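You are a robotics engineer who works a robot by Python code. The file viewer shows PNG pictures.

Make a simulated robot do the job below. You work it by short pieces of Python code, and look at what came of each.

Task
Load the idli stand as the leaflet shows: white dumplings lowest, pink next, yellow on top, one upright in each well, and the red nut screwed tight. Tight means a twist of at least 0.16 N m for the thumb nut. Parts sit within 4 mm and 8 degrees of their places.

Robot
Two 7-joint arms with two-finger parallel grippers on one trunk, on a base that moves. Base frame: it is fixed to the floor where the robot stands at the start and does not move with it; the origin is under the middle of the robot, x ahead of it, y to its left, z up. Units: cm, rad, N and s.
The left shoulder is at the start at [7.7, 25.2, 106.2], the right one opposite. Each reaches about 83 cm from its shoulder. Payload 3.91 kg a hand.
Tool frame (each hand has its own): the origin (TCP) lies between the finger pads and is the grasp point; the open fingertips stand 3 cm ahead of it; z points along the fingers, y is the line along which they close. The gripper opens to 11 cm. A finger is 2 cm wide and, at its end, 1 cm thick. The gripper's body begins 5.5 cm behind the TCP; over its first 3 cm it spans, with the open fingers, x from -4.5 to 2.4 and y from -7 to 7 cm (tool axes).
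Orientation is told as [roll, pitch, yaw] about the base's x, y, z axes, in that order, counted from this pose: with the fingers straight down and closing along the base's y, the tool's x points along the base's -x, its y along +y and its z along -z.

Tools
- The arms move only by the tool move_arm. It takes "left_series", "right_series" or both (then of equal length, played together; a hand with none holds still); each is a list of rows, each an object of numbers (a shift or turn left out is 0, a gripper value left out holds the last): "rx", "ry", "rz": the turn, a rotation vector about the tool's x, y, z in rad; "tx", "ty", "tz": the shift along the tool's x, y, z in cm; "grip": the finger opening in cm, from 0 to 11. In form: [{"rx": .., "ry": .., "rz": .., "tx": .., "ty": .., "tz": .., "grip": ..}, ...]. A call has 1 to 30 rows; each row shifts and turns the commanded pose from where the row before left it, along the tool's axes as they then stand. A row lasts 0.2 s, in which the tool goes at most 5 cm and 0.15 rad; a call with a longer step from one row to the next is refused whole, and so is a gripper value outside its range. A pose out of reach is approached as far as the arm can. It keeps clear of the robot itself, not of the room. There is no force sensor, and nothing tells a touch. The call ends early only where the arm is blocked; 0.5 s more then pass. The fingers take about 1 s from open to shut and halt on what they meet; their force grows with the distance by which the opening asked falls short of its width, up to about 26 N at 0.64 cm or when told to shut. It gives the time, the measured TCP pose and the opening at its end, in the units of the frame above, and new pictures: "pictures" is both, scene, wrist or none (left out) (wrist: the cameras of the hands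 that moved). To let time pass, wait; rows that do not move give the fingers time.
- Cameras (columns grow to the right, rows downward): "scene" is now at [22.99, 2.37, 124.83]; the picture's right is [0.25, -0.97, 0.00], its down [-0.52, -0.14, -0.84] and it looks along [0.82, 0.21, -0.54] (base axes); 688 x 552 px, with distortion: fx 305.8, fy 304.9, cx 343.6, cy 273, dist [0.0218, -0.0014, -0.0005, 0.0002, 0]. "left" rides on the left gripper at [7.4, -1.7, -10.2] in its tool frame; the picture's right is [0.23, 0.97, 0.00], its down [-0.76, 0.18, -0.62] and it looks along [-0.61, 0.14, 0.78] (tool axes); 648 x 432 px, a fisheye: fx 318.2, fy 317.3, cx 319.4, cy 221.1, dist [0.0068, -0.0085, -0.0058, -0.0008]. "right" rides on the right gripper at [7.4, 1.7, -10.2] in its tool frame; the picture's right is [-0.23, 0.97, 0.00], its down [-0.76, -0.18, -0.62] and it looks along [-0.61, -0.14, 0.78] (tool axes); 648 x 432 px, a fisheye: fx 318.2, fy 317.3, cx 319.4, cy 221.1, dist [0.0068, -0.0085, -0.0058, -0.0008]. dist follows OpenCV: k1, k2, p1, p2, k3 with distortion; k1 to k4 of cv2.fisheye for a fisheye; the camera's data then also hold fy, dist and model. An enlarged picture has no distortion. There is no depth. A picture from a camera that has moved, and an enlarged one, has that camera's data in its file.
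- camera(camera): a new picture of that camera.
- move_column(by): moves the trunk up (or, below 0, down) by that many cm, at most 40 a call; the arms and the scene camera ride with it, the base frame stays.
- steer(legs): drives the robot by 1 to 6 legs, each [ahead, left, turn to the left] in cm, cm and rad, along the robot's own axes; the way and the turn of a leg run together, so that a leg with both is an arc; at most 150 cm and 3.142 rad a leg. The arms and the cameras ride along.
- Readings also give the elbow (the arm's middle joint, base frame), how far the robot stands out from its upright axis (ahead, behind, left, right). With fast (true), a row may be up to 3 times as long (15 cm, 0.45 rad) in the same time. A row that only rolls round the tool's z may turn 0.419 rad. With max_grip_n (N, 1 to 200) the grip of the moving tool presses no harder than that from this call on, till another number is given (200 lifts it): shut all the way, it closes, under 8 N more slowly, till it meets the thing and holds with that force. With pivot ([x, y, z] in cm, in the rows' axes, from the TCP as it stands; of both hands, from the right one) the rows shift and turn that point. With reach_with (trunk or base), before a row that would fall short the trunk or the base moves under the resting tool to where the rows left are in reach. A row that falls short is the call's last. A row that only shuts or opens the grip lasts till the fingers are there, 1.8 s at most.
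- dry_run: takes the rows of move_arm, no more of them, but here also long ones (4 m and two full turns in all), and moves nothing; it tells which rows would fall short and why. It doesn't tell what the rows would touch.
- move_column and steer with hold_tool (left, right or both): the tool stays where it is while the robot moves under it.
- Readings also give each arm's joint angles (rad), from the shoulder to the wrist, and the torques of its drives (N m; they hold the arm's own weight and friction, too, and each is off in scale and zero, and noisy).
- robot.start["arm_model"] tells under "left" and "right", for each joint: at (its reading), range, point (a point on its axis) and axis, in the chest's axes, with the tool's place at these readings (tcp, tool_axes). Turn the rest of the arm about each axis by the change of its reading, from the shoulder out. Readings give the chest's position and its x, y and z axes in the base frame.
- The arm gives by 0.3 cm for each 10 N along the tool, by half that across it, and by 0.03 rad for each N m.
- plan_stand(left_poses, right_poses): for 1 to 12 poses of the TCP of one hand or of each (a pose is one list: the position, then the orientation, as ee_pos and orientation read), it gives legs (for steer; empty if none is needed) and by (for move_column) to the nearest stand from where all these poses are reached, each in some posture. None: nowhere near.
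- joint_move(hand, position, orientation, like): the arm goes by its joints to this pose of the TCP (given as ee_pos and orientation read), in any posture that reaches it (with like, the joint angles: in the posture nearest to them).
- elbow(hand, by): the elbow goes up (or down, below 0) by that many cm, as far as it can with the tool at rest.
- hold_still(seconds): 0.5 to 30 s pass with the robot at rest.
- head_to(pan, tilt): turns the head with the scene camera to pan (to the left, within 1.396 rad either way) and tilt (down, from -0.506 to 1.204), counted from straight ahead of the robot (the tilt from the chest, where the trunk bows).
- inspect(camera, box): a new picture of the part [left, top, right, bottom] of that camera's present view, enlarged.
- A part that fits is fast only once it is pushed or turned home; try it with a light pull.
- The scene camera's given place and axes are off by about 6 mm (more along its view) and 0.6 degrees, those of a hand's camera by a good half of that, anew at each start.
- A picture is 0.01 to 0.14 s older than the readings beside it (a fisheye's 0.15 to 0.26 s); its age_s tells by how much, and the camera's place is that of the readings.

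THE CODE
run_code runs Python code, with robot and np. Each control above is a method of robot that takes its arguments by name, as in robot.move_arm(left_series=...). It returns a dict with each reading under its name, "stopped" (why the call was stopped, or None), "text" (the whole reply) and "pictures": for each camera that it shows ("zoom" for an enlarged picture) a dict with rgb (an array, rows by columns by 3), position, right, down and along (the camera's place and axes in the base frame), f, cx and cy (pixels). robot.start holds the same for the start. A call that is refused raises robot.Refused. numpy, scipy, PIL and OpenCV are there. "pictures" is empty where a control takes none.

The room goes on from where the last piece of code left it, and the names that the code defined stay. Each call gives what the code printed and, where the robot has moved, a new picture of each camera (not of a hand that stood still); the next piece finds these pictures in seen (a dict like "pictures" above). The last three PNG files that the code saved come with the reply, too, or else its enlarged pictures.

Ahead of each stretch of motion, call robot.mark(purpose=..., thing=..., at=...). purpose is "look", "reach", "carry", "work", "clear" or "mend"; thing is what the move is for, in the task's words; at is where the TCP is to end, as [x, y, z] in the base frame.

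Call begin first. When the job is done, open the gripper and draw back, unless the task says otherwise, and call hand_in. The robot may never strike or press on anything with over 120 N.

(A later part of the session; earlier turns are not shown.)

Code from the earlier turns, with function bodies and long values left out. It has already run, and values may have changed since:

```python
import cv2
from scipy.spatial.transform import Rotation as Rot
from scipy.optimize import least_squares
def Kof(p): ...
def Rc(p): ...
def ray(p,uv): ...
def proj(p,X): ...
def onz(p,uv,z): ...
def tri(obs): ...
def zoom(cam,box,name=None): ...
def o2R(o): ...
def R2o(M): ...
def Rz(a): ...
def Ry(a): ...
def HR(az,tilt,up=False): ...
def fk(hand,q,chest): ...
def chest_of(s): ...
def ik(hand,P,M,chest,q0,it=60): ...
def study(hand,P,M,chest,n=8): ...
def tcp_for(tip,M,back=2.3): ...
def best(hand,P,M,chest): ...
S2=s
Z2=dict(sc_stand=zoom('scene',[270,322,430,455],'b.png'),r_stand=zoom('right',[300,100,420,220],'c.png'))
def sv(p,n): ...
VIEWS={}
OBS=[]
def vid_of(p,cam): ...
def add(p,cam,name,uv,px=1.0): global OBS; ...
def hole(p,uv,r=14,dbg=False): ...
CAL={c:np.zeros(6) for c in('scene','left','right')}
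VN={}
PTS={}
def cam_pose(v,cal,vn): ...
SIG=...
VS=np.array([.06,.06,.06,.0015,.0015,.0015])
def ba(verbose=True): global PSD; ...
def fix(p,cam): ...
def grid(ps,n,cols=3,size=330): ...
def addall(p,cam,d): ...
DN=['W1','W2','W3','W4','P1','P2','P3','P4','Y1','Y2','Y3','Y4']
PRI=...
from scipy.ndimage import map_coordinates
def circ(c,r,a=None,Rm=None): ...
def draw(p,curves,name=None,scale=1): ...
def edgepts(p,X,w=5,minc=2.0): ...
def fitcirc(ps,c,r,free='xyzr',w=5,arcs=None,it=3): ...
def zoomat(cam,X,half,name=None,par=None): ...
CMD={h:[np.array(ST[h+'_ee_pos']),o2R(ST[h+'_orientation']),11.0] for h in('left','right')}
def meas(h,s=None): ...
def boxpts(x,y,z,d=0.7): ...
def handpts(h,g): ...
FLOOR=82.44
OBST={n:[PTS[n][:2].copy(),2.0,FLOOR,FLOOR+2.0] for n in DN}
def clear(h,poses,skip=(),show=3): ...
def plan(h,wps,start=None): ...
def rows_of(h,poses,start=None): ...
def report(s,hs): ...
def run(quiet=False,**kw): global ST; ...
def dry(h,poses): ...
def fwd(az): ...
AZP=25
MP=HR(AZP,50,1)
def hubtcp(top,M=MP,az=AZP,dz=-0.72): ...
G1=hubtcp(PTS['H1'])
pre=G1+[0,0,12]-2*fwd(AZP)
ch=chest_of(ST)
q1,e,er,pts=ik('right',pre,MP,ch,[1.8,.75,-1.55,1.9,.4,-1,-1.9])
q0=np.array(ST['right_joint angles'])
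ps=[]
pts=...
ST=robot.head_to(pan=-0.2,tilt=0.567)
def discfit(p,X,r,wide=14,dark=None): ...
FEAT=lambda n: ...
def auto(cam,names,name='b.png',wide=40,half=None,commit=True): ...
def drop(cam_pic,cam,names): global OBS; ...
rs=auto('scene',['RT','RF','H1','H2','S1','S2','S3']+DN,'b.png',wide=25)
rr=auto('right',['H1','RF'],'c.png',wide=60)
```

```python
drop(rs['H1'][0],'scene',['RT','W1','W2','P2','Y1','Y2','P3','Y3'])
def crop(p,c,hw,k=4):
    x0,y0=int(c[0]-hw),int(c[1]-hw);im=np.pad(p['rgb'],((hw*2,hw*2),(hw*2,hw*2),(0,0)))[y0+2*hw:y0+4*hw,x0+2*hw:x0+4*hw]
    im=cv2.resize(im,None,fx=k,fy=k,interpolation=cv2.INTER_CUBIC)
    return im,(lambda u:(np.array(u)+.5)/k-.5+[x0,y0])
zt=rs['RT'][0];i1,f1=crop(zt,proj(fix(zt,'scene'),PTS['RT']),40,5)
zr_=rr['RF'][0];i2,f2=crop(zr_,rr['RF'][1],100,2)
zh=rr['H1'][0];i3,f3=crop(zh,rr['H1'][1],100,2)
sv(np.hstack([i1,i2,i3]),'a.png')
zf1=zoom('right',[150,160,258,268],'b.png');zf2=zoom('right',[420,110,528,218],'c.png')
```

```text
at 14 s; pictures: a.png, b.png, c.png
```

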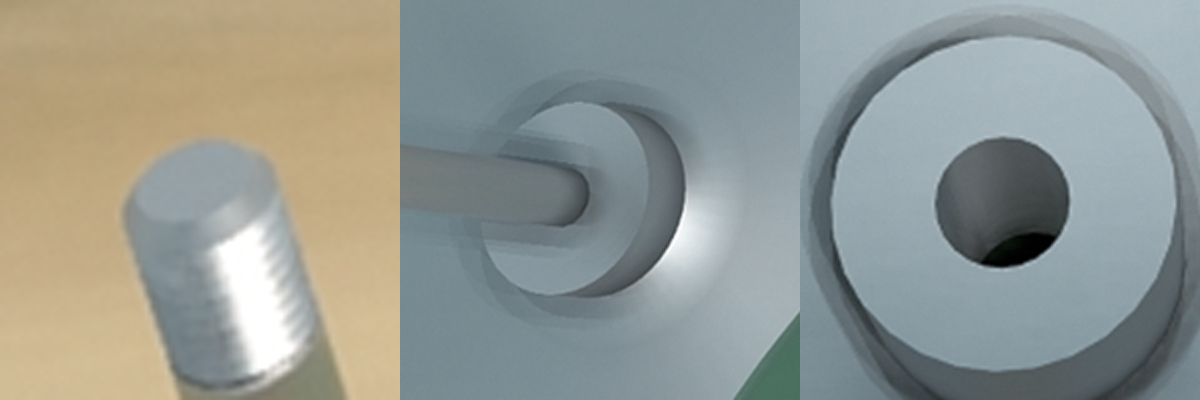

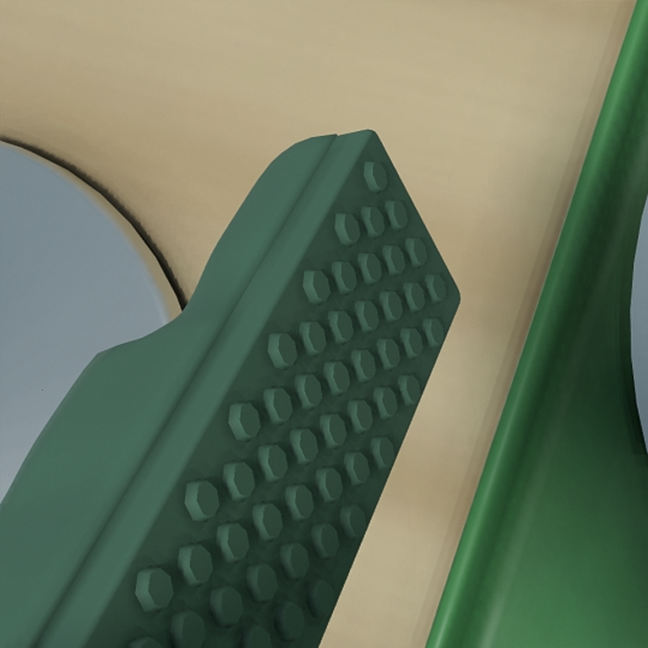

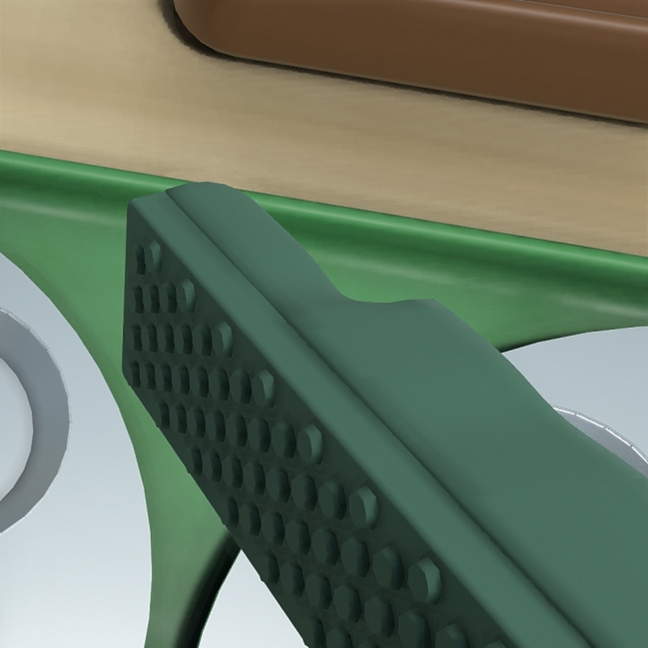

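```python
add(zt,'scene','RT',f1((197,182)),1.0)
add(zr_,'right','RF',f2((565-400,199)),2.0)
add(zh,'right','H1',f3((1002.5-800,202.5)),1.0)
ba(['H1','RT','RF','S1','W1'])
def totool(p,h,s=None):
    P,M=meas(h,s);q=dict(p);q['position']=M.T@(p['position']-P)
    for k in('right','down','along'): q[k]=M.T@p[k]
    return q
def fixc(p,cam):
    Rm=Rc(p);q=dict(p);R2=Rm@Rot.from_rotvec(CAL[cam][3:]).as_matrix()
    q.update(position=p['position']+Rm@CAL[cam][:3],right=R2[:,0],down=R2[:,1],along=R2[:,2]);return q
t=totool(zf1,'right');print(t['position'],t['right'],t['along'])
TIPS={'right':[(totool(zf1,'right'),(372,129),(1,-5.5,3)),(totool(zf1,'right'),(462,297),(-1,-5.5,3)),(totool(zf2,'right'),(128,203),(1,5.5,3)),(totool(zf2,'right'),(123,372),(-1,5.5,3))]}
for p,uv,X in TIPS['right']:
    print(X,'nominal',onz(p,uv,3),'cal',onz(fixc(p,'right'),uv,3))
```

```text
rms 0.72 view noise [0.018 0.01  0.013 0.    0.    0.001]
  outlier ('left', np.float64(32.56), np.float64(98.71), np.float64(131.76)) W1 [-0.779 -3.533]
scene [ 0.115  0.273 -0.129] [ 1.674 12.149  1.023] sd [0.101 0.168 0.2  ]
left [-0.122  0.151 -0.34 ] [0.447 3.593 3.996] sd [0.141 0.156 0.227]
right [-0.403  0.016  0.596] [-1.688  3.822 -3.151] sd [0.082 0.111 0.221]
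H1 [71.605 42.573 85.184] [0.11 0.06 0.23]
RT [ 61.655  65.748 101.547] [0.12 0.07 0.21]
RF [61.659 65.746 84.181] [0.12 0.07 0.22]
S1 [52.583 23.117 84.965] [0.11 0.06 0.22]
W1 [50.344 48.028 86.009] [0.12 0.08 0.22]
[  7.404   1.83  -10.437] [-0.226  0.974  0.001] [-0.607 -0.142  0.782]
(1, -5.5, 3) nominal [ 1.036 -5.453  3.   ] cal [ 0.908 -5.652  3.   ]
(-1, -5.5, 3) nominal [-1.005 -5.438  3.   ] cal [-1.067 -5.63   3.   ]
(1, 5.5, 3) nominal [1.    6.299 3.   ] cal [0.925 5.711 3.   ]
(-1, 5.5, 3) nominal [-0.985  6.305  3.   ] cal [-0.997  5.727  3.   ]
at 14 s; pictures: none, as the robot has not moved
```

```python
zg1=zoom('left',[140,110,248,218],'a.png');zg2=zoom('left',[385,160,493,268],'b.png')
z=zoom('scene',[325,232,435,342],'c.png')
print(totool(zg1,'left')['position'],totool(zg1,'left')['along'],totool(zg1,'left')['right'])
```

```text
[  7.327  -1.821 -10.084] [-0.606  0.138  0.784] [0.226 0.974 0.003]
at 14 s; pictures: a.png, b.png, c.png
```

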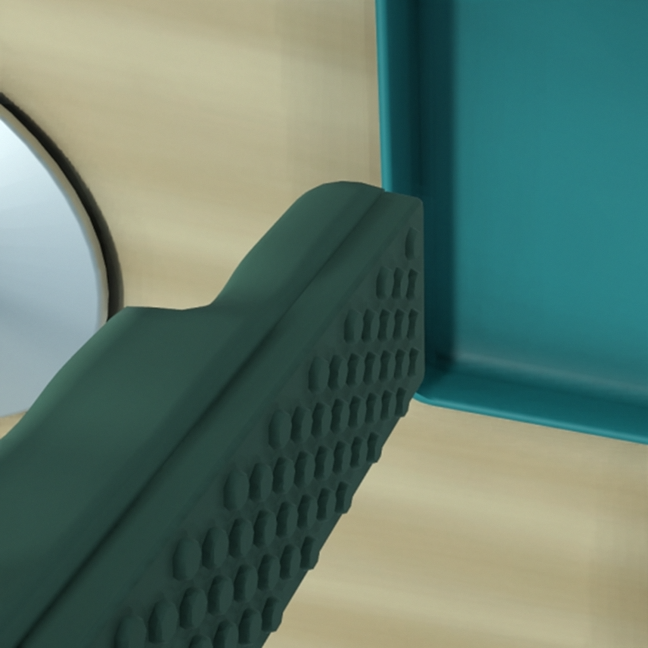

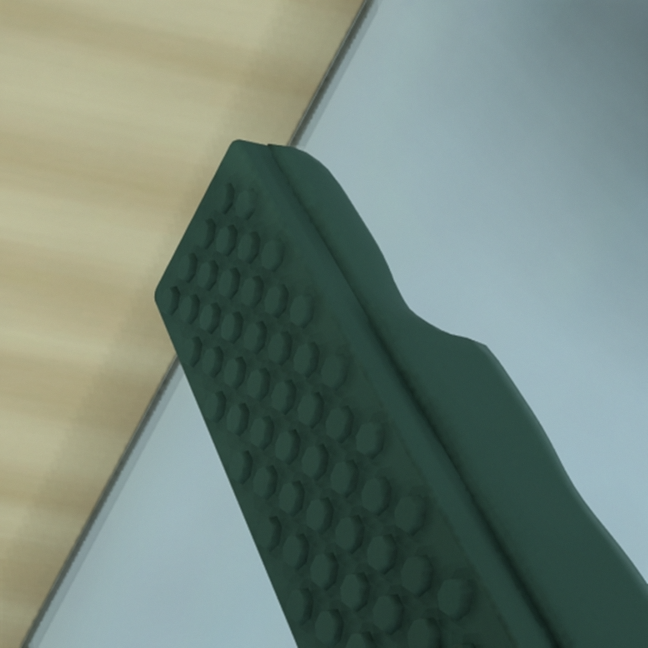

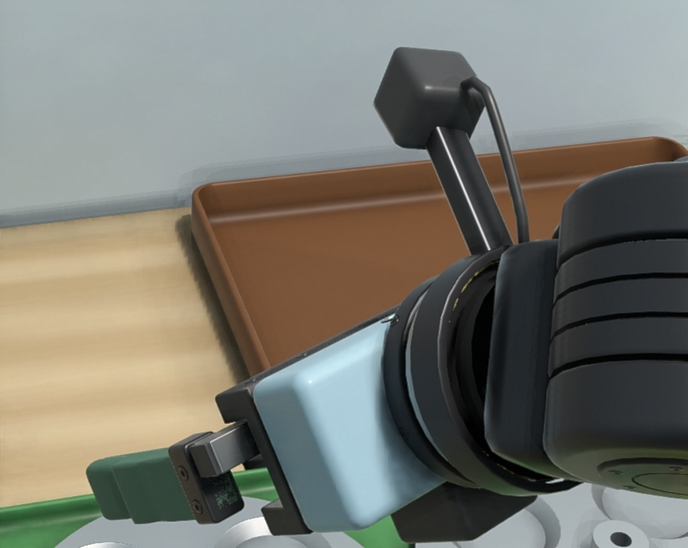

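```python
def nomcam(h):
    sy=1 if h=='right' else -1
    return np.array([7.4,1.68*sy,-10.2]),Rc(dict(right=[-.2265*sy,.974,0],down=[-.7612,-.177*sy,-.624],along=[-.6078,-.1412*sy,.7815]))
def intool(p,h,cal=None):
    "picture with the calibrated camera pose in the tool frame"
    cal=CAL[h] if cal is None else cal;pos,Rm=nomcam(h);R2=Rm@Rot.from_rotvec(cal[3:]).as_matrix();q=dict(p)
    q.update(position=pos+Rm@cal[:3],right=R2[:,0],down=R2[:,1],along=R2[:,2]);return q
def tcp_from_cam(p,h):
    pos,Rm=nomcam(h);v=vid_of(p,h);vn=VN.get(v,np.zeros(6));M=Rot.from_rotvec(vn[3:]).as_matrix()@Rc(p)@Rm.T;return p['position']+vn[:3]-M@pos,M
TIPD={'right':[(zf1,(372,129),(1,-5.5,3)),(zf1,(462,297),(-1,-5.5,3)),(zf2,(128,203),(1,5.5,3)),(zf2,(123,372),(-1,5.5,3))],
'left':[(zg1,(424,197),(1,-5.5,3)),(zg1,(426,374),(-1,-5.5,3)),(zg2,(234,139),(1,5.5,3)),(zg2,(154,294),(-1,5.5,3))]}
TIPR={h:(np.array([Rc(p).T@ray(p,uv) for p,uv,X in TIPD[h]]),np.array([X for p,uv,X in TIPD[h]],float),nomcam(h)) for h in TIPD}
def tipres(h,cal):
    d,X,(pos,Rm)=TIPR[h];c=pos+Rm@cal[:3];w=d@(Rm@Rot.from_rotvec(cal[3:]).as_matrix()).T
    e=(c+w*((3-c[2])/w[:,2])[:,None]-X)[:,:2]
    return np.array([e[:,0].mean()/.05,e[:,1].mean()/.03,(e[2:,1].mean()-e[:2,1].mean())/.1,(e[2:,0].mean()-e[:2,0].mean())/.03])
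import inspect as _i
PRI_CAL=True
def ba(verbose=True):
    cnt={}
    for o in OBS: cnt[o[1]]=cnt.get(o[1],0)+1
    obs=[o for o in OBS if cnt[o[1]]>1 or o[1] in PTS]
    names=sorted({o[1] for o in obs});vs=sorted({o[0] for o in obs});cams=['scene','left','right']
    for n in names:
        if n not in PTS:
            A=np.zeros((3,3));b=np.zeros(3)
            for v,nn,d,sg in obs:
                if nn==n:
                    pos,Rm=cam_pose(v,CAL[VIEWS[v]['cam']],np.zeros(6));w=Rm@d;M=np.eye(3)-np.outer(w,w);A+=M;b+=M@pos
            PTS[n]=np.linalg.solve(A+1e-6*np.eye(3),b+1e-6*np.array([60,40,86]))
    vi=np.array([vs.index(o[0]) for o in obs]);ni=np.array([names.index(o[1]) for o in obs]);D=np.array([o[2] for o in obs]);sg=np.array([o[3] for o in obs])
    ci=np.array([cams.index(VIEWS[v]['cam']) for v in vs]);VP=np.array([VIEWS[v]['pos'] for v in vs]);VR=np.array([VIEWS[v]['R'] for v in vs])
    e1=np.cross(D,[0,1,0.]);e1/=np.linalg.norm(e1,axis=1)[:,None];e2=np.cross(D,e1)
    nv=len(vs);S=np.array([SIG[c] for c in cams]);X0=np.array([PTS[n] for n in names])
    def f(x):
        cal=x[:18].reshape(3,6)*S;vn=x[18:18+6*nv].reshape(nv,6)*VS;X=x[18+6*nv:].reshape(-1,3)
        pos=VP+np.einsum('vij,vj->vi',VR,cal[ci,:3])+vn[:,:3]
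        Rm=Rot.from_rotvec(vn[:,3:]).as_matrix()@VR@Rot.from_rotvec(cal[ci,3:]).as_matrix()
        c=np.einsum('oji,oj->oi',Rm[vi],X[ni]-pos[vi]);c/=np.linalg.norm(c,axis=1)[:,None]
        r=np.c_[(c*e1).sum(1),(c*e2).sum(1)]/sg[:,None]
        P=dict(zip(names,X));ex=[np.atleast_1d(g(P)) for req,g in PRI if all(q in P for q in req)]
        return np.concatenate([r.ravel(),x[:18+6*nv],((X-X0)/20).ravel(),tipres('left',cal[1]),tipres('right',cal[2])]+ex)
    x0=np.r_[np.array([CAL[c] for c in cams]).ravel()/S.ravel(),np.array([VN.get(v,np.zeros(6))/VS for v in vs]).ravel(),X0.ravel()]
    r=least_squares(f,x0,loss='soft_l1',f_scale=2.5,x_scale='jac',max_nfev=40);x=r.x
    for i,c in enumerate(cams): CAL[c]=x[6*i:6*i+6]*S[i]
    for i,v in enumerate(vs): VN[v]=x[18+6*i:24+6*i]*VS
    for i,n in enumerate(names): PTS[n]=x[18+6*nv+3*i:21+6*nv+3*i]
    res=f(x)[:2*len(obs)].reshape(-1,2);cov=np.sqrt(np.diag(np.linalg.inv(r.jac.T@r.jac)))
    PSD={n:cov[18+6*nv+3*i:21+6*nv+3*i] for i,n in enumerate(names)}
    print('rms',np.sqrt((res**2).mean()).round(2),'view noise',(np.array([VN[v] for v in vs])**2).mean(0)**.5*[1,1,1,1e3,1e3,1e3],'tips',tipres('left',CAL['left']).round(1),tipres('right',CAL['right']).round(1))
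    for o,e in zip(obs,res):
        if np.abs(e).max()>4: print('  outlier',o[0][0],np.array(o[0][1:4]),o[1],e)
    for i,c in enumerate(cams): print(c,CAL[c][:3],CAL[c][3:]*1000)
    if verbose:
        for n in (names if verbose is True else verbose): print(n,PTS[n],PSD[n].round(2))
VS=np.array([.04,.04,.04,.001,.001,.001])
ba(['H1','RT','RF','S1','W1'])
pc,mc=tcp_from_cam(zh,'right');print(pc-CMD['right'][0],Rot.from_matrix(mc@CMD['right'][1].T).as_rotvec()*1000)
```

```text
rms 0.74 view noise [0.012 0.012 0.006 0.236 0.293 0.551] tips [-0.1 -0.3  0.1 -0.4] [ 0.5 -0.5  0.   0.7]
scene [0.091 0.345 0.043] [ 1.11  12.715  1.357]
left [-0.009  0.124 -0.158] [0.678 2.405 3.878]
right [-0.324  0.017  0.804] [-0.677  3.252 -2.844]
H1 [71.667 42.57  85.025] [0.06 0.04 0.12]
RT [ 61.752  65.753 101.378] [0.07 0.05 0.11]
RF [61.754 65.752 83.992] [0.06 0.05 0.12]
S1 [52.635 23.137 84.824] [0.06 0.05 0.11]
W1 [50.413 48.045 85.862] [0.08 0.06 0.12]
[-0.011 -0.091  0.029] [ 3.151  2.454 -0.606]
at 14 s; pictures: none, as the robot has not moved
```

```python
FLOOR=PTS['S1'][2]-2.6
def setobst():
    for n in list(OBST):
        b=n.rstrip('tp') if n not in('table','rod') else None
        if b in PTS: OBST[n][0]=PTS[b][:2].copy();hgt=OBST[n][3]-OBST[n][2];OBST[n][2]=FLOOR;OBST[n][3]=FLOOR+hgt
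    OBST['table'][3]=FLOOR;OBST['rod'][0]=PTS['RT'][:2].copy();OBST['rod'][3]=PTS['RT'][2]
setobst()
G1=hubtcp(PTS['H1'],dz=-0.68)
ps=plan('right',[dict(P=G1+[0,0,2.5],g=4.5,v=2.5,r=2),dict(P=G1,v=1.0)])
clear('right',ps)
s=run(right=ps)
def cerr(h):
    p=robot.camera(camera=h)['pictures'][h];pc,mc=tcp_from_cam(p,h);print(h,'cam-implied err',pc-CMD[h][0],Rot.from_matrix(mc@CMD[h][1].T).as_rotvec()*1000);return pc,mc
cerr('right')
z=zoom('right',[240,110,420,290],'a.png')
```

```text
clearance [(('fingers', 'H1p'), (0.35, 6)), (('fingers', 'H1'), (1.05, 5)), (('fingers', 'table'), (1.35, 6))] [(('body', 'P2t'), (1.34, 6)), (('body', 'P2'), (2.16, 6)), (('body', 'P1t'), (2.53, 6))]
right t 15.5 stopped None pos [70.31 41.99 86.22] err [ 0.146  0.12  -0.054] rot err [-0.863  0.331 -2.505] grip 4.55 
  q [1.695, 0.731, -1.609, 1.759, 0.552, -0.737, -2.129] elbow [39.6, 11.15, 105.68] tq [24.52, 0.96, 6.72, 0.77, -0.17, 0.4, 0.2]
right cam-implied err [ 0.247  0.009 -0.056] [ 0.834 -0.109 -3.216]
at 16 s; pictures: scene, right, a.png
```

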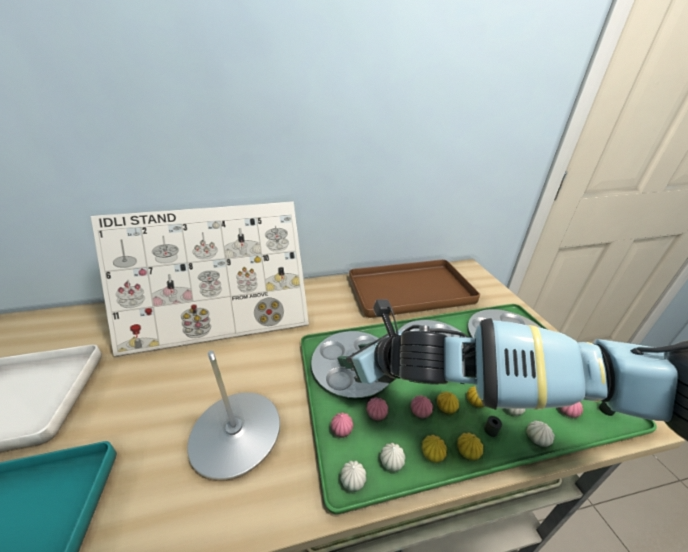

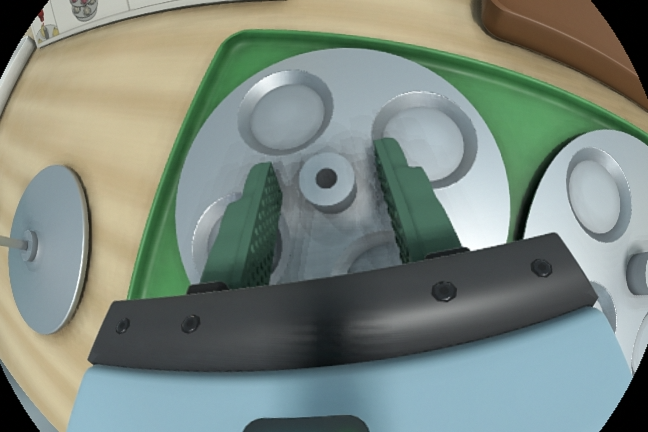

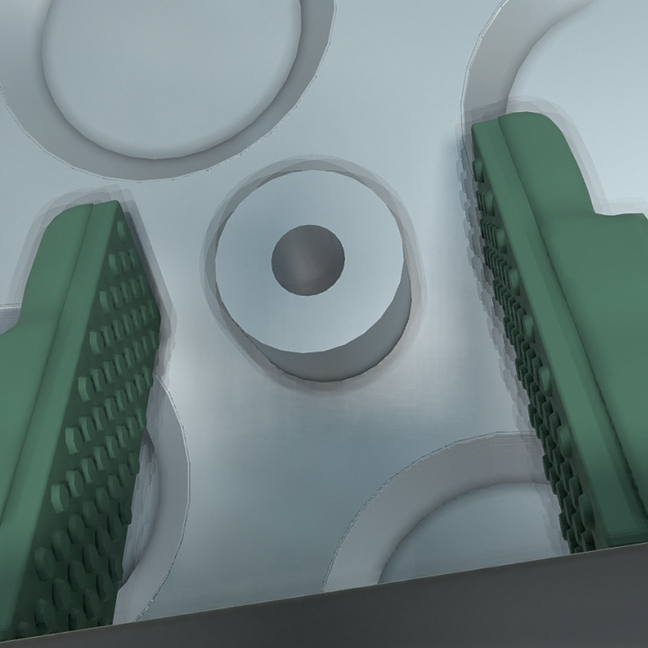

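```python
c,ax=hole(z,(308,260),r=60);add(z,'right','H1',c,1.0)
zw=zoom('right',[165,35,520,300])
def fitmodel(ps,curves,c,Rm,free=(0,1,2,3,4,5),ws=(8,4,2.5,2),masks=None,prior=None,extra=None):
    """curves: list of (centre,r) circles in the part's frame (z along its axis). Fits the part's pose to edges in pictures ps."""
    c=np.array(c,float);Rm=np.array(Rm);free=list(free);a=np.linspace(0,2*np.pi,120,endpoint=False)
    for w in ws:
        E=[]
        for i,p in enumerate(ps):
            for cc,r in curves:
                X=circ(cc,r,a)@Rm.T+c;uv=proj(p,X)
                if np.ptp(uv,axis=0).max()<10: continue
                e=edgepts(p,X,w,1.5)
                if masks and masks[i] is not None and len(e): e=e[masks[i][e[:,1].astype(int),e[:,0].astype(int)]==0]
                if len(e)>3: E.append((p,np.atleast_2d(ray(p,e)),np.array(cc,float),r,e))
        def f(y):
            x=np.zeros(6);x[free]=y;R2=Rot.from_rotvec(x[3:]).as_matrix()@Rm;c2=c+x[:3];out=[]
            for p,d,cc,r,e in E:
                o=R2.T@(p['position']-c2)-cc;dl=d@R2;t=-o[2]/dl[:,2];Q=o+dl*t[:,None];rr=np.linalg.norm(Q[:,:2],axis=1)
                n=np.c_[Q[:,:2]/rr[:,None],0*rr];tg=np.c_[-n[:,1],n[:,0],0*rr];m=np.cross(dl,tg);m/=np.linalg.norm(m,axis=1)[:,None]
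                out.append((rr-r)*np.abs((m*n).sum(1))/t*p['f'])
            return np.concatenate(out)
        s=least_squares(f,np.zeros(len(free)),loss='cauchy',f_scale=max(.4,w/5),x_scale=np.array([1,1,1,.1,.1,.1])[free])
        x=np.zeros(6);x[free]=s.x;Rm=Rot.from_rotvec(x[3:]).as_matrix()@Rm;c=c+x[:3]
    return c,Rm,(len(s.fun),np.median(np.abs(s.fun)).round(2),(np.abs(s.fun)<1).mean().round(2))
ba(['H1','RT','RF'])
zwf=fix(zw,'right');zf=fix(z,'right');H1=PTS['H1']
print('hub',fitcirc([zf],H1,1.2,'xyr',4),fitcirc([zf],H1,.45,'xyr',4))
print('rim',fitcirc([zwf],H1-[0,0,1.8],8.8,'xyr',4),fitcirc([zwf,fix(Z2['sc_tray'],'scene'),fix(Z2['l_tray'],'left'),fix(Z2['r_trayL'],'right')],H1-[0,0,1.8],8.8,'xyzr',4))
for sx,sy in((1,1),(1,-1)): print('well',fitcirc([zwf],H1+[3.83*sx,3.83*sy,-1.8],2.74,'xyr',4)[0]-np.r_[H1,0],fitcirc([zwf,fix(Z2['sc_tray'],'scene')],H1+[3.83*sx,3.83*sy,-2.5],2.1,'zr',4)[0]-np.r_[H1,0])
PLATE=[((0,0,0),.45),((0,0,0),1.2),((0,0,-1.8),8.8)]+[((3.83*a,3.83*b,-1.8),2.74) for a in(1,-1) for b in(1,-1)]
draw(zwf,[circ(H1+cc,r) for cc,r in PLATE],'a.png')
pc,mc=tcp_from_cam(z,'right');print('hub top in tool',mc.T@(H1-pc),'planned',MP.T@(H1-hubtcp(H1,dz=-.68)))
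```

```text
rms 0.74 view noise [0.038 0.011 0.01  0.235 0.467 0.567] tips [-0.2 -0.3 -0.1 -0.4] [-0.2 -0.8 -0.   0.7]
scene [0.102 0.339 0.083] [ 1.301 12.78   1.407]
left [-0.008  0.116 -0.133] [0.102 2.283 3.731]
right [-0.327  0.049  0.834] [-0.332  3.413 -2.842]
H1 [71.739 42.559 85.001] [0.06 0.04 0.12]
RT [ 61.814  65.751 101.355] [0.06 0.05 0.1 ]
RF [61.816 65.75  83.962] [0.06 0.05 0.11]
hub (array([71.749, 42.56 , 85.001,  1.189]), np.float64(0.003)) (array([71.749, 42.56 , 85.001,  0.464]), np.float64(0.0))
rim (array([71.761, 42.558, 83.201,  8.757]), np.float64(0.0)) (array([71.651, 42.616, 83.28 ,  8.802]), np.float64(0.027))
well [ 3.802  3.815 -1.8    2.72 ] [ 3.83   3.83  -2.432  2.133]
well [ 3.842 -3.785 -1.8    2.726] [ 3.83  -3.83  -2.468  2.143]
hub top in tool [ 0.096 -0.005  1.979] planned [0.11  0.    2.073]
at 16 s; pictures: a.png
```

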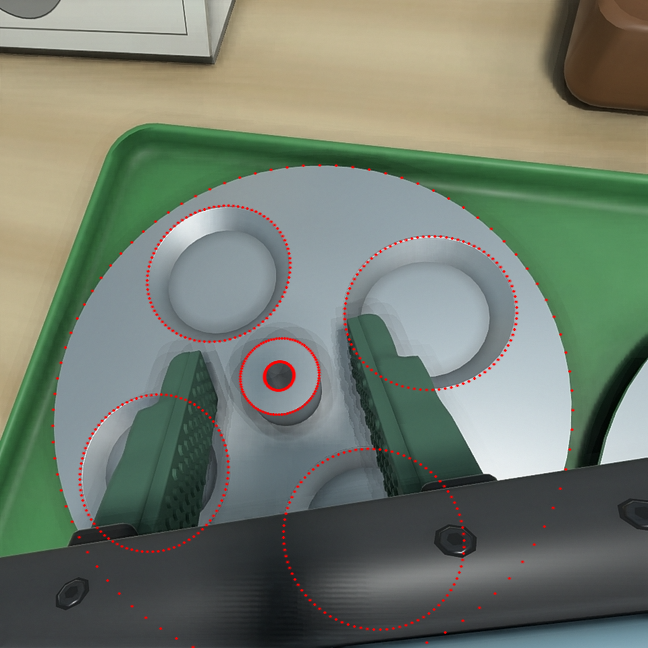

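```python
PLATE=[((0,0,0),.467),((0,0,0),1.197),((0,0,-1.8),8.8)]+[((3.83*a,3.83*b,-1.8),2.74) for a in(1,-1) for b in(1,-1)]
def grip(h,g,**kw):
    global ST
    s=robot.move_arm(**{h+'_series':[{'grip':g}]},**kw);ST=s;CMD[h][2]=g;print(h,'grip',s[h+'_grip_width'],'t',s['time'],s['stopped']);return s
s=grip('right',0)
zc0=zoom('right',[165,35,520,300])
RT=PTS['RT'].copy()
hubside=np.array([RT[0]+4.3,RT[1]-10.5,RT[2]+2.8+1.2])
off=CMD['right'][0]-PTS['H1']
robot.mark(purpose='carry',thing='first plate',at=hubtcp(PTS['RF']+[0,0,2.8]).round(1).tolist())
ps=plan('right',[dict(P=CMD['right'][0]+[0,0,2],v=1.5),dict(P=CMD['right'][0]+[0,0,12],v=3.5,r=6),dict(P=hubside+off,v=3.0)])
s=run(right=ps)
cerr('right')
zc1=zoom('right',[165,35,520,300],'a.png')
```

```text
right grip 2.18 t 16.3 None
right t 18.8 stopped None pos [ 64.67  54.7  106.65] err [0.131 0.139 0.022] rot err [-0.863  0.332 -3.505] grip 2.18 
  q [2.059, 0.485, -1.471, 1.96, 0.871, -1.239, -2.004] elbow [45.49, 18.54, 115.37] tq [24.28, 0.03, 7.37, -1.92, -0.51, 0.48, 0.16]
right cam-implied err [ 0.016 -0.096  0.083] [ 0.715 -1.944 -3.758]
at 19 s; pictures: scene, right, a.png
```

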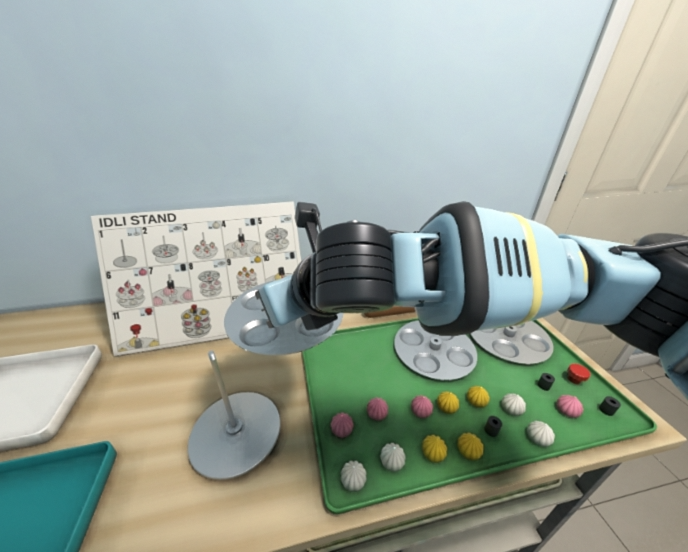

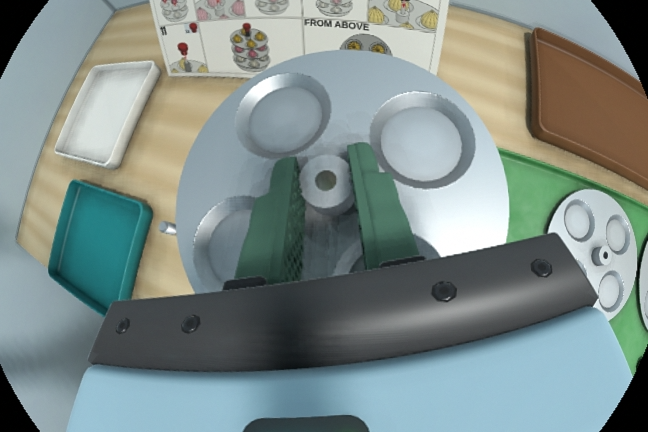

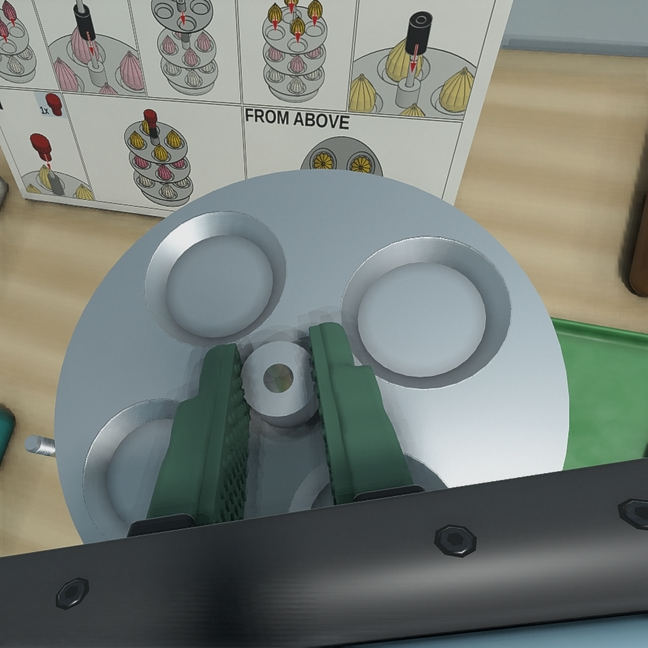

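```python
def handmask(p,h,P,M,g,dil=4,own=False):
    m=np.zeros(p['rgb'].shape[:2],np.uint8)
    parts=[boxpts((-1.05,1.05),tuple(sorted((s*(g/2-.05),s*(g/2+1.1)))),(-5.5,3.05)) for s in(1,-1)]+[boxpts((-1.2,1.2),tuple(sorted((s*g/2,s*(g/2+1.9)))),(-5.5,1)) for s in(1,-1)]
    parts+=[boxpts((-2.5,2.5),(-7.3,7.3),(-8,-5.3))]
    if not own: parts+=[boxpts((-4.5,3),(-7.5,7.5),(-12,-5.5)),boxpts((-4.8,4.8),(-4.8,4.8),(-25,-12)),boxpts((3,9.5),(-3.5,3.5),(-13,-8.5))]
    for X in parts:
        W=X@M.T+P;W=W[((W-p['position'])@p['along'])>0.5]
        if len(W)<3: continue
        uv=np.clip(proj(p,W),-1e4,1e4).astype(np.int32);cv2.fillConvexPoly(m,cv2.convexHull(uv),1)
    return cv2.dilate(m,np.ones((2*dil+1,2*dil+1),np.uint8))
def tiltof(Rm): return np.degrees(Rm[:2,2]).round(2), np.degrees(np.arctan2(Rm[1,0],Rm[0,0])).round(1)
zhub=zoom('right',[272,128,380,236])
pc,mc=tcp_from_cam(zc1,'right')
pf=[fix(zc1,'right'),fix(zhub,'right')]
mk=[handmask(p,'right',pc,mc,2.3,own=True) for p in pf]
cP,RP,q=fitmodel(pf,PLATE,pc+mc@[.05,0,2.05],np.eye(3),masks=mk,ws=(12,8,4,2.5,2))
print('plate',cP,tiltof(RP),q,'in tool',mc.T@(cP-pc))
draw(pf[0],[circ(cc,r)@RP.T+cP for cc,r in PLATE],'a.png')
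zt=zoomat('right',PTS['RT'],54);i1,f1=crop(zt,proj(fix(zt,'right'),PTS['RT']),66,3)
ztl=zoomat('left',PTS['RT'],54);i2,f2=crop(ztl,proj(fix(ztl,'left'),PTS['RT']),33,6)
zts=zoomat('scene',PTS['RT'],54);i3,f3=crop(zts,proj(fix(zts,'scene'),PTS['RT']),33,6)
sv(np.hstack([i1,i2,i3]),'b.png')
zl=zoomat('left',cP,60,'c.png')
```

```text
plate [ 65.944  55.164 105.367] (array([-0.14,  0.05]), np.float64(1.4)) (697, np.float64(0.24), np.float64(0.97)) in tool [-0.035 -0.052  2.054]
at 19 s; pictures: a.png, b.png, c.png
```

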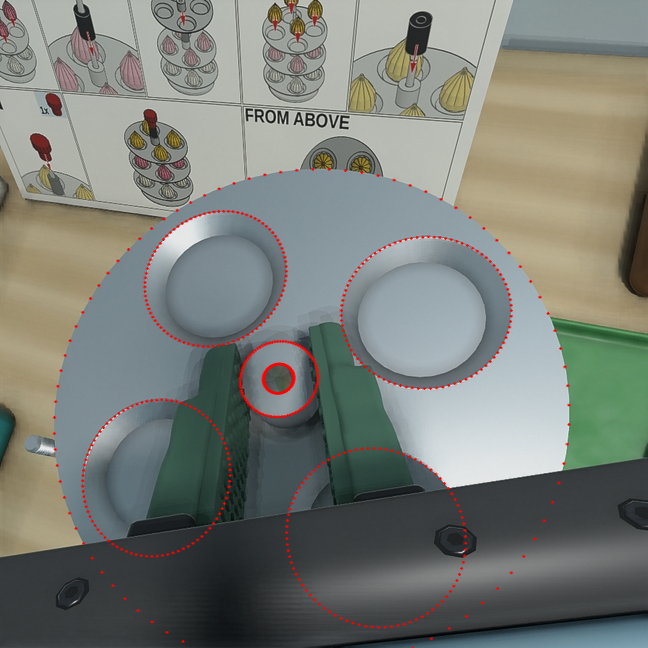

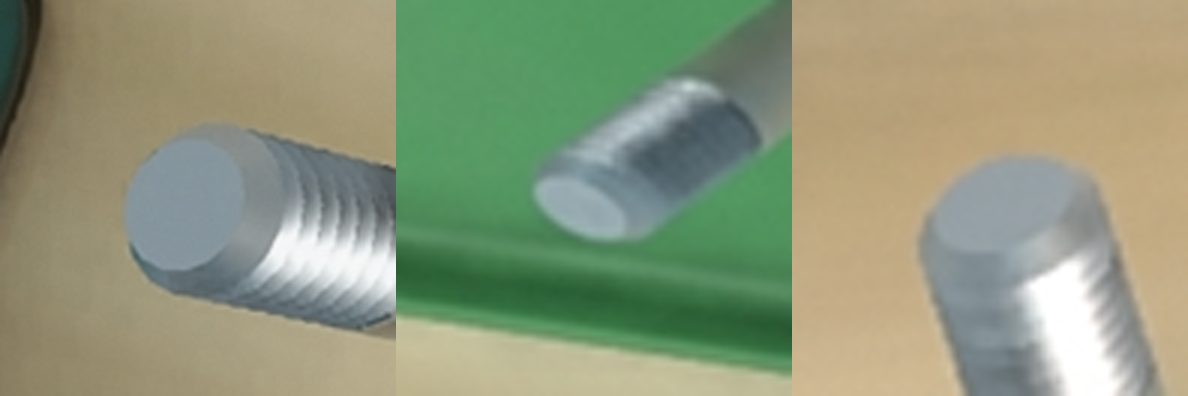

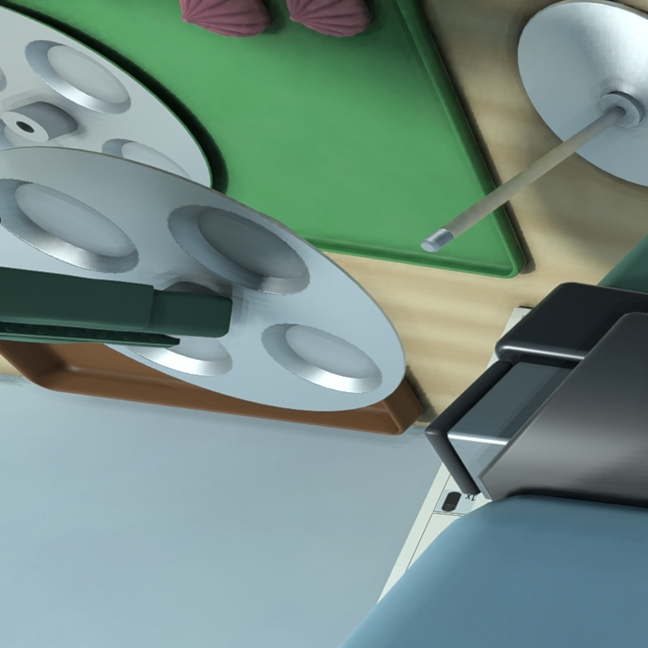

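```python
add(zt,'right','RT',f1((184,203)),1.0);add(ztl,'left','RT',f2((581-396,205)),.7);add(zts,'scene','RT',f3((1008-792,204)),.7)
r1=auto('right',['H2'],'a.png',wide=30)
r2=auto('scene',['RF','H2','S1','S2','S3'],'b.png',wide=10)
r3=auto('left',['RF','H2'],'c.png',wide=10)
OBS=[o for o in OBS if not(o[0][0]=='left' and o[1]=='W1' and abs(o[0][1]-32.56)<.01)]
ba(['RT','RF'])
zs=zoomat('scene',cP,70)
def platefit(pics,c0,R0_,free=(0,1,2,3,4,5),ws=(8,4,2.5,2),model=None,g=2.3,name=None):
    pr=robot.camera(camera='right')['pictures']['right'];pc,mc=tcp_from_cam(pr,'right')
    pf=[fix(p,cam) for p,cam in pics];mk=[handmask(p,'right',pc,mc,g,own=(cam=='right')) for p,(_,cam) in zip(pf,pics)]
    c,Rm,q=fitmodel(pf,model or PLATE,c0,R0_,free=free,masks=mk,ws=ws)
    print([cam for p,cam in pics],c,tiltof(Rm),q,'in tool',mc.T@(c-pc),'to rod',c-PTS['RT'])
    if name: sv(np.hstack([cv2.resize(draw(p,[circ(cc,r)@Rm.T+c for cc,r in (model or PLATE)]),(int(548*p['rgb'].shape[1]/p['rgb'].shape[0]),548)) for p in pf]),name)
    return c,Rm
cP,RP=platefit([(zc1,'right'),(zhub,'right')],cP,RP)
platefit([(zl,'left'),(zs,'scene')],cP,RP,name='a.png')
platefit([(zl,'left'),(zs,'scene')],cP,RP,free=(0,1,2))
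```

```text
H2 out of view
rms 0.66 view noise [0.033 0.013 0.012 0.255 0.396 0.464] tips [-0.2 -0.2  0.1 -0.5] [-0.4 -0.7 -0.1  0.7]
scene [0.094 0.332 0.064] [ 1.64  12.822  1.353]
left [-0.009  0.117 -0.151] [-0.038  2.387  4.05 ]
right [-0.316  0.053  0.846] [-0.397  3.091 -2.965]
RT [ 61.784  65.729 101.414] [0.05 0.04 0.09]
RF [61.791 65.726 84.034] [0.05 0.04 0.1 ]
['right', 'right'] [ 65.952  55.144 105.331] (array([-0.14,  0.04]), np.float64(1.5)) (697, np.float64(0.24), np.float64(0.97)) in tool [-0.047 -0.049  2.061] to rod [  4.169 -10.585   3.918]
['left', 'scene'] [ 65.929  55.19  105.379] (array([ 0.05, -0.05]), np.float64(1.6)) (500, np.float64(0.17), np.float64(0.99)) in tool [-0.011 -0.101  2.029] to rod [  4.145 -10.539   3.966]
['left', 'scene'] [ 65.932  55.187 105.381] (array([-0.14,  0.04]), np.float64(1.5)) (505, np.float64(0.24), np.float64(0.98)) in tool [-0.009 -0.097  2.028] to rod [  4.148 -10.542   3.968]
at 19 s; pictures: b.png, c.png, a.png
```

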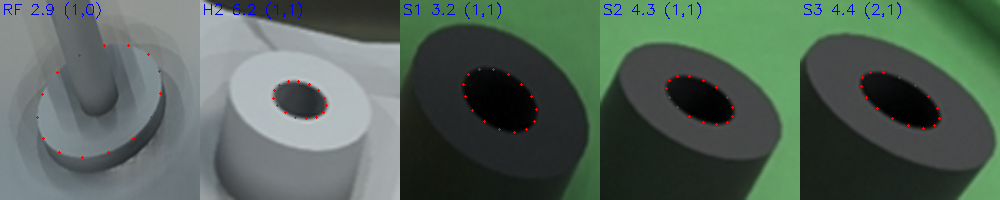

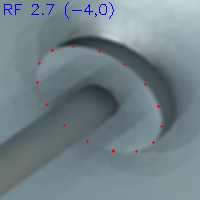

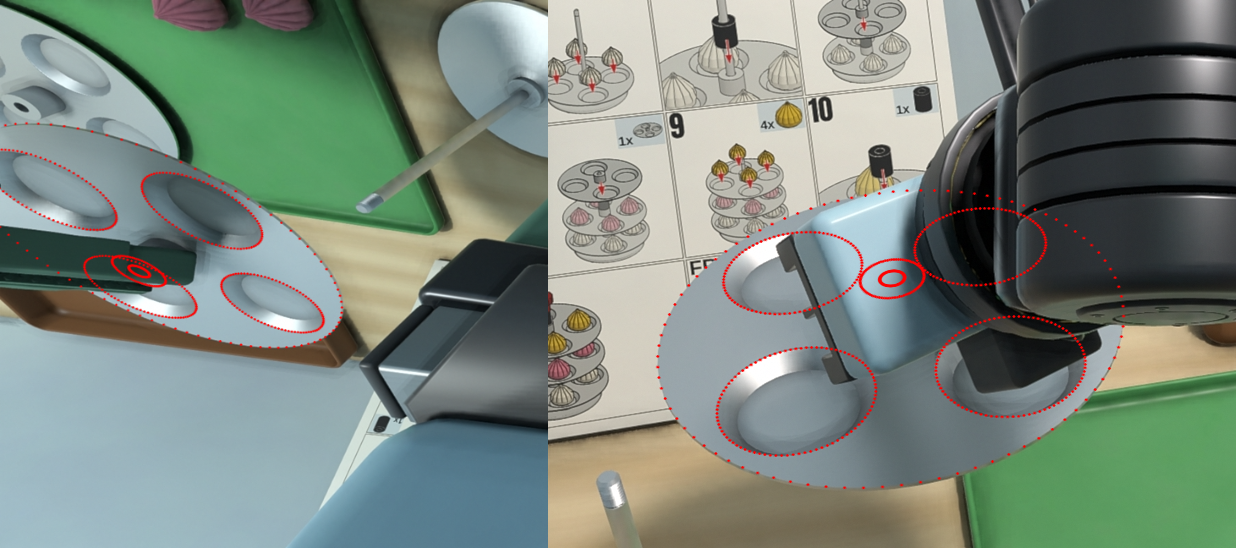

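```python
def shifted(h,c,d,dR=np.eye(3)):
    "commanded pose that moves the held point c by d and turns about it by dR"
    P,M,g=CMD[h];return dict(P=np.array(c)+d+dR@(P-c),M=dR@M)
cm=np.array([65.94,55.17,105.36])
tgt=PTS['RT']+[0,0,3.3]
w=shifted('right',cm,tgt-cm,Rz(-1.5))
ps=plan('right',[dict(P=w['P']+[.3,-.8,.2],M=w['M'],v=3,r=.5),dict(P=w['P'],v=.8)])
s=run(right=ps);cerr('right')
def measure_plate(c0,R0_=np.eye(3),name='a.png',stat=True):
    z1=zoom('right',[165,35,520,300]);z2=zoom('right',[272,128,380,236])
    a=platefit([(z1,'right'),(z2,'right')],c0,R0_,ws=(12,8,4,2.5,2))
    if not stat: return a,None
    zl=zoomat('left',c0-np.array([0,0,2]),65);zs=zoomat('scene',c0-np.array([0,0,2]),75)
    b=platefit([(zl,'left'),(zs,'scene')],a[0],a[1],name=name)
    return a,b
r2=auto('scene',['RF','H2','S1','S2','S3'],'b.png',wide=10)
r3=auto('left',['RF'],'c.png',wide=10)
ba(['RT'])
a,b=measure_plate(tgt)
```

```text
right t 20.2 stopped None pos [ 60.45  65.23 105.9 ] err [ 0.083  0.073 -0.081] rot err [ 0.124  2.957 -2.029] grip 2.18 
  q [2.096, 0.166, -1.506, 1.866, 0.81, -1.391, -1.796] elbow [48.04, 28.97, 116.32] tq [24.3, 0.63, 7.67, -1.27, -0.52, 0.34, 0.16]
right cam-implied err [ 0.227 -0.095 -0.073] [-0.177  2.876 -2.284]
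rms 1.13 view noise [0.03  0.013 0.014 0.271 0.411 0.443] tips [-0.2 -0.2  0.  -0.6] [-0.5 -0.6 -0.1  0.7]
  outlier scene [ 29.17  54.62 133.17] H2 [-3.957  8.676]
  outlier scene [ 29.17  54.62 133.17] S3 [ 5.144 -8.713]
scene [0.127 0.368 0.058] [ 2.241 12.483  1.944]
left [-0.017  0.117 -0.142] [-0.043  2.746  4.349]
right [-0.311  0.062  0.849] [ 0.01   2.955 -3.025]
RT [ 61.78   65.727 101.409] [0.05 0.04 0.09]
['right', 'right'] [ 61.991  65.718 104.54 ] (array([0.12, 0.07]), np.float64(0.1)) (701, np.float64(0.24), np.float64(0.96)) in tool [-0.051 -0.047  2.061] to rod [ 0.211 -0.009  3.131]
['left', 'scene'] [ 61.921  65.668 104.52 ] (array([-0.05, -0.13]), np.float64(0.2)) (322, np.float64(0.15), np.float64(0.97)) in tool [-0.121 -0.028  2.01 ] to rod [ 0.141 -0.059  3.11 ]
at 20 s; pictures: scene, right, b.png, c.png, a.png
```

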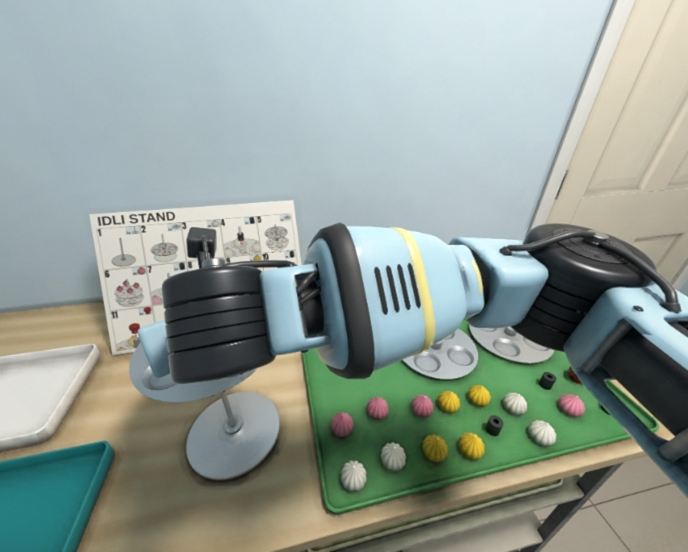

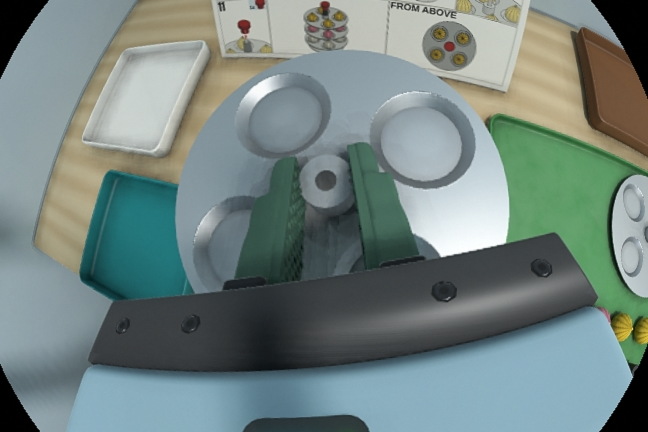

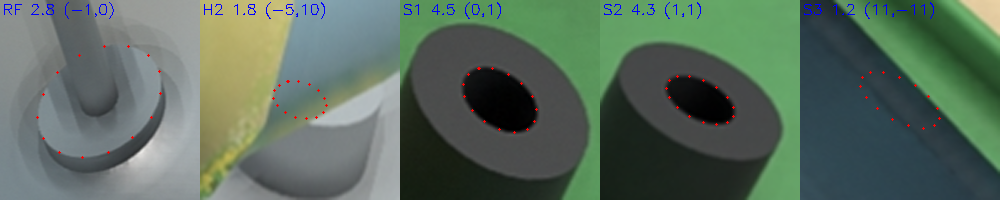

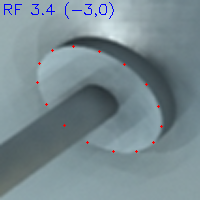

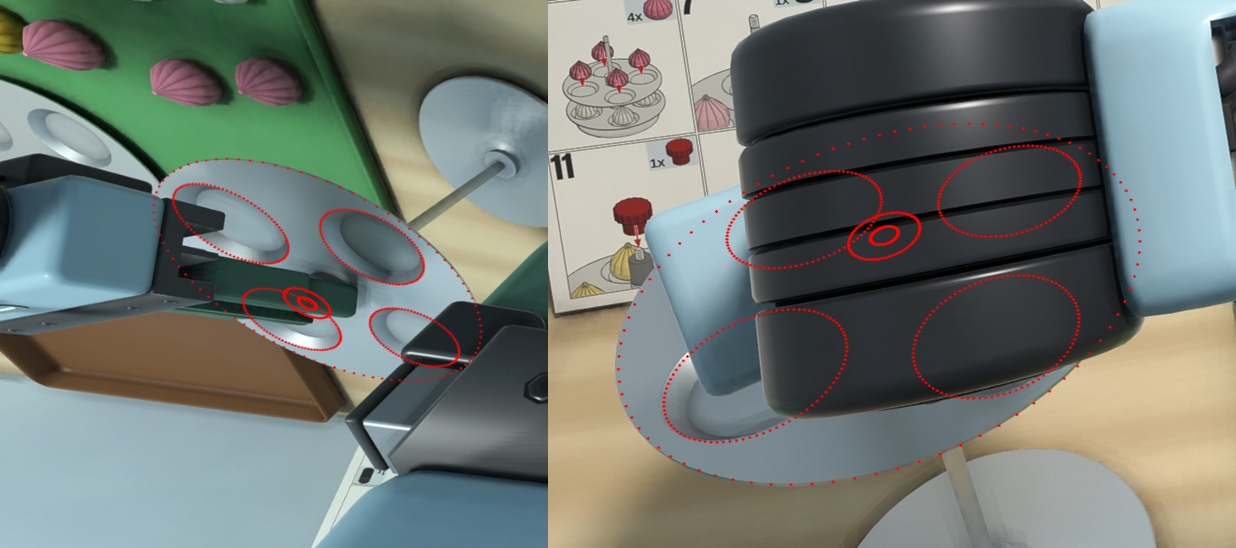

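```python
drop(r2['H2'][0],'scene',['H2','S3']);ba(['RT'])
ps=plan('right',[dict(P=CMD['right'][0]+[-.17,.03,0],n=2)])
s=run(right=ps);cerr('right')
a,b=measure_plate(a[0]+[-.17,.03,0],a[1])
```

```text
rms 0.65 view noise [0.031 0.013 0.011 0.268 0.372 0.434] tips [-0.2 -0.2  0.1 -0.6] [-0.4 -0.7 -0.1  0.7]
scene [0.094 0.336 0.07 ] [ 1.784 12.842  1.335]
left [-0.012  0.115 -0.147] [-0.142  2.564  4.198]
right [-0.317  0.052  0.845] [-0.46   3.105 -2.942]
RT [ 61.782  65.725 101.419] [0.05 0.04 0.09]
right t 21.0 stopped None pos [ 60.19  65.23 106.06] err [-0.007  0.043  0.079] rot err [ 1.305  3.468 -0.499] grip 2.18 
  q [2.098, 0.166, -1.504, 1.873, 0.812, -1.395, -1.792] elbow [48.04, 28.97, 116.32] tq [24.49, -0.02, 7.25, -1.77, -0.55, 0.27, 0.18]
right cam-implied err [ 0.18  -0.103  0.017] [ 1.648  0.277 -2.664]
['right', 'right'] [ 61.78   65.745 104.641] (array([ 0.01, -0.01]), np.float64(0.1)) (699, np.float64(0.24), np.float64(0.97)) in tool [-0.045 -0.049  2.059] to rod [-0.002  0.02   3.223]
['left', 'scene'] [ 61.707  65.562 104.544] (array([-0.01, -0.05]), np.float64(0.3)) (314, np.float64(0.16), np.float64(0.97)) in tool [-0.209  0.09   2.015] to rod [-0.075 -0.163  3.126]
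at 21 s; pictures: scene, a.png
```

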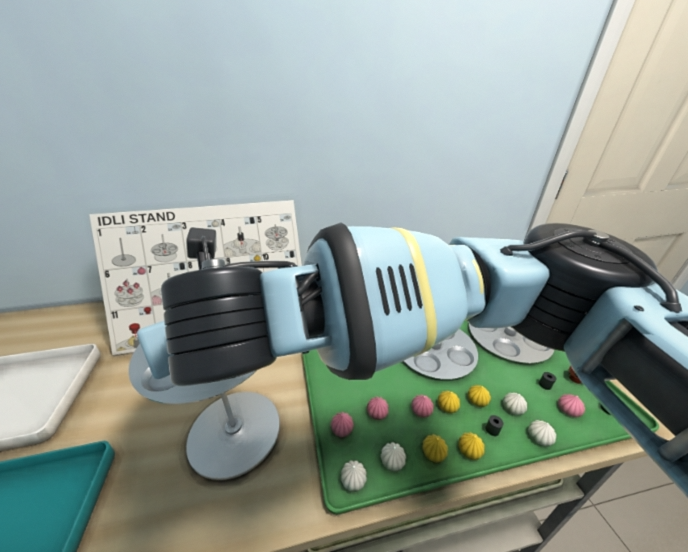

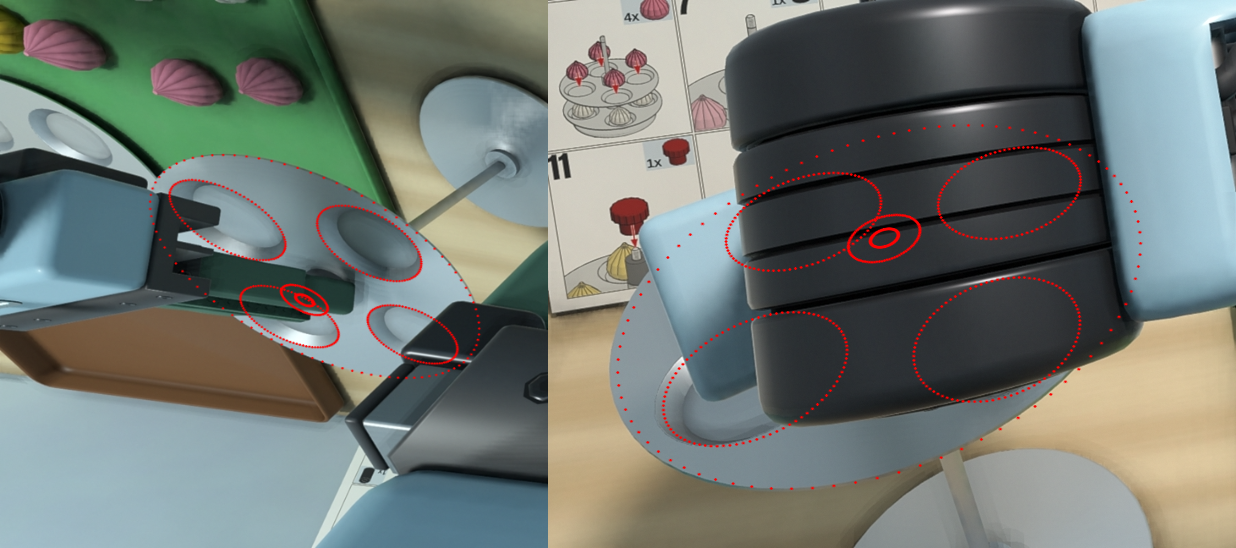

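```python
for c in('scene','left','right'):
    p=robot.camera(camera=c)['pictures'][c];print(c,p['position'],p['along'],p['age_s'],vid_of(p,c) in VN)
r2=auto('scene',['RF','S1','S2','P1','W1'],'b.png',wide=10,commit=False)
r3=auto('left',['RF'],'c.png',wide=10,commit=False)
c0,R_=a
zl=zoomat('left',c0-np.array([0,0,2]),65);zs=zoomat('scene',c0-np.array([0,0,2]),75)
sv(np.hstack([cv2.resize(draw(fix(p,cam),[circ(cc,r)@R_.T+c0 for cc,r in PLATE]),(int(648*p['rgb'].shape[1]/p['rgb'].shape[0]),648)) for p,cam in((zl,'left'),(zs,'scene'))]),'a.png')
```

```text
scene [ 29.16  54.64 133.17] [ 0.825 -0.174 -0.538] 0.034 False
left [ 32.58  98.69 131.77] [ 0.609  0.135 -0.782] 0.21 False
right [ 58.24  62.31 118.22] [ 0.135  0.214 -0.968] 0.179 False
at 21 s; pictures: b.png, c.png, a.png
```

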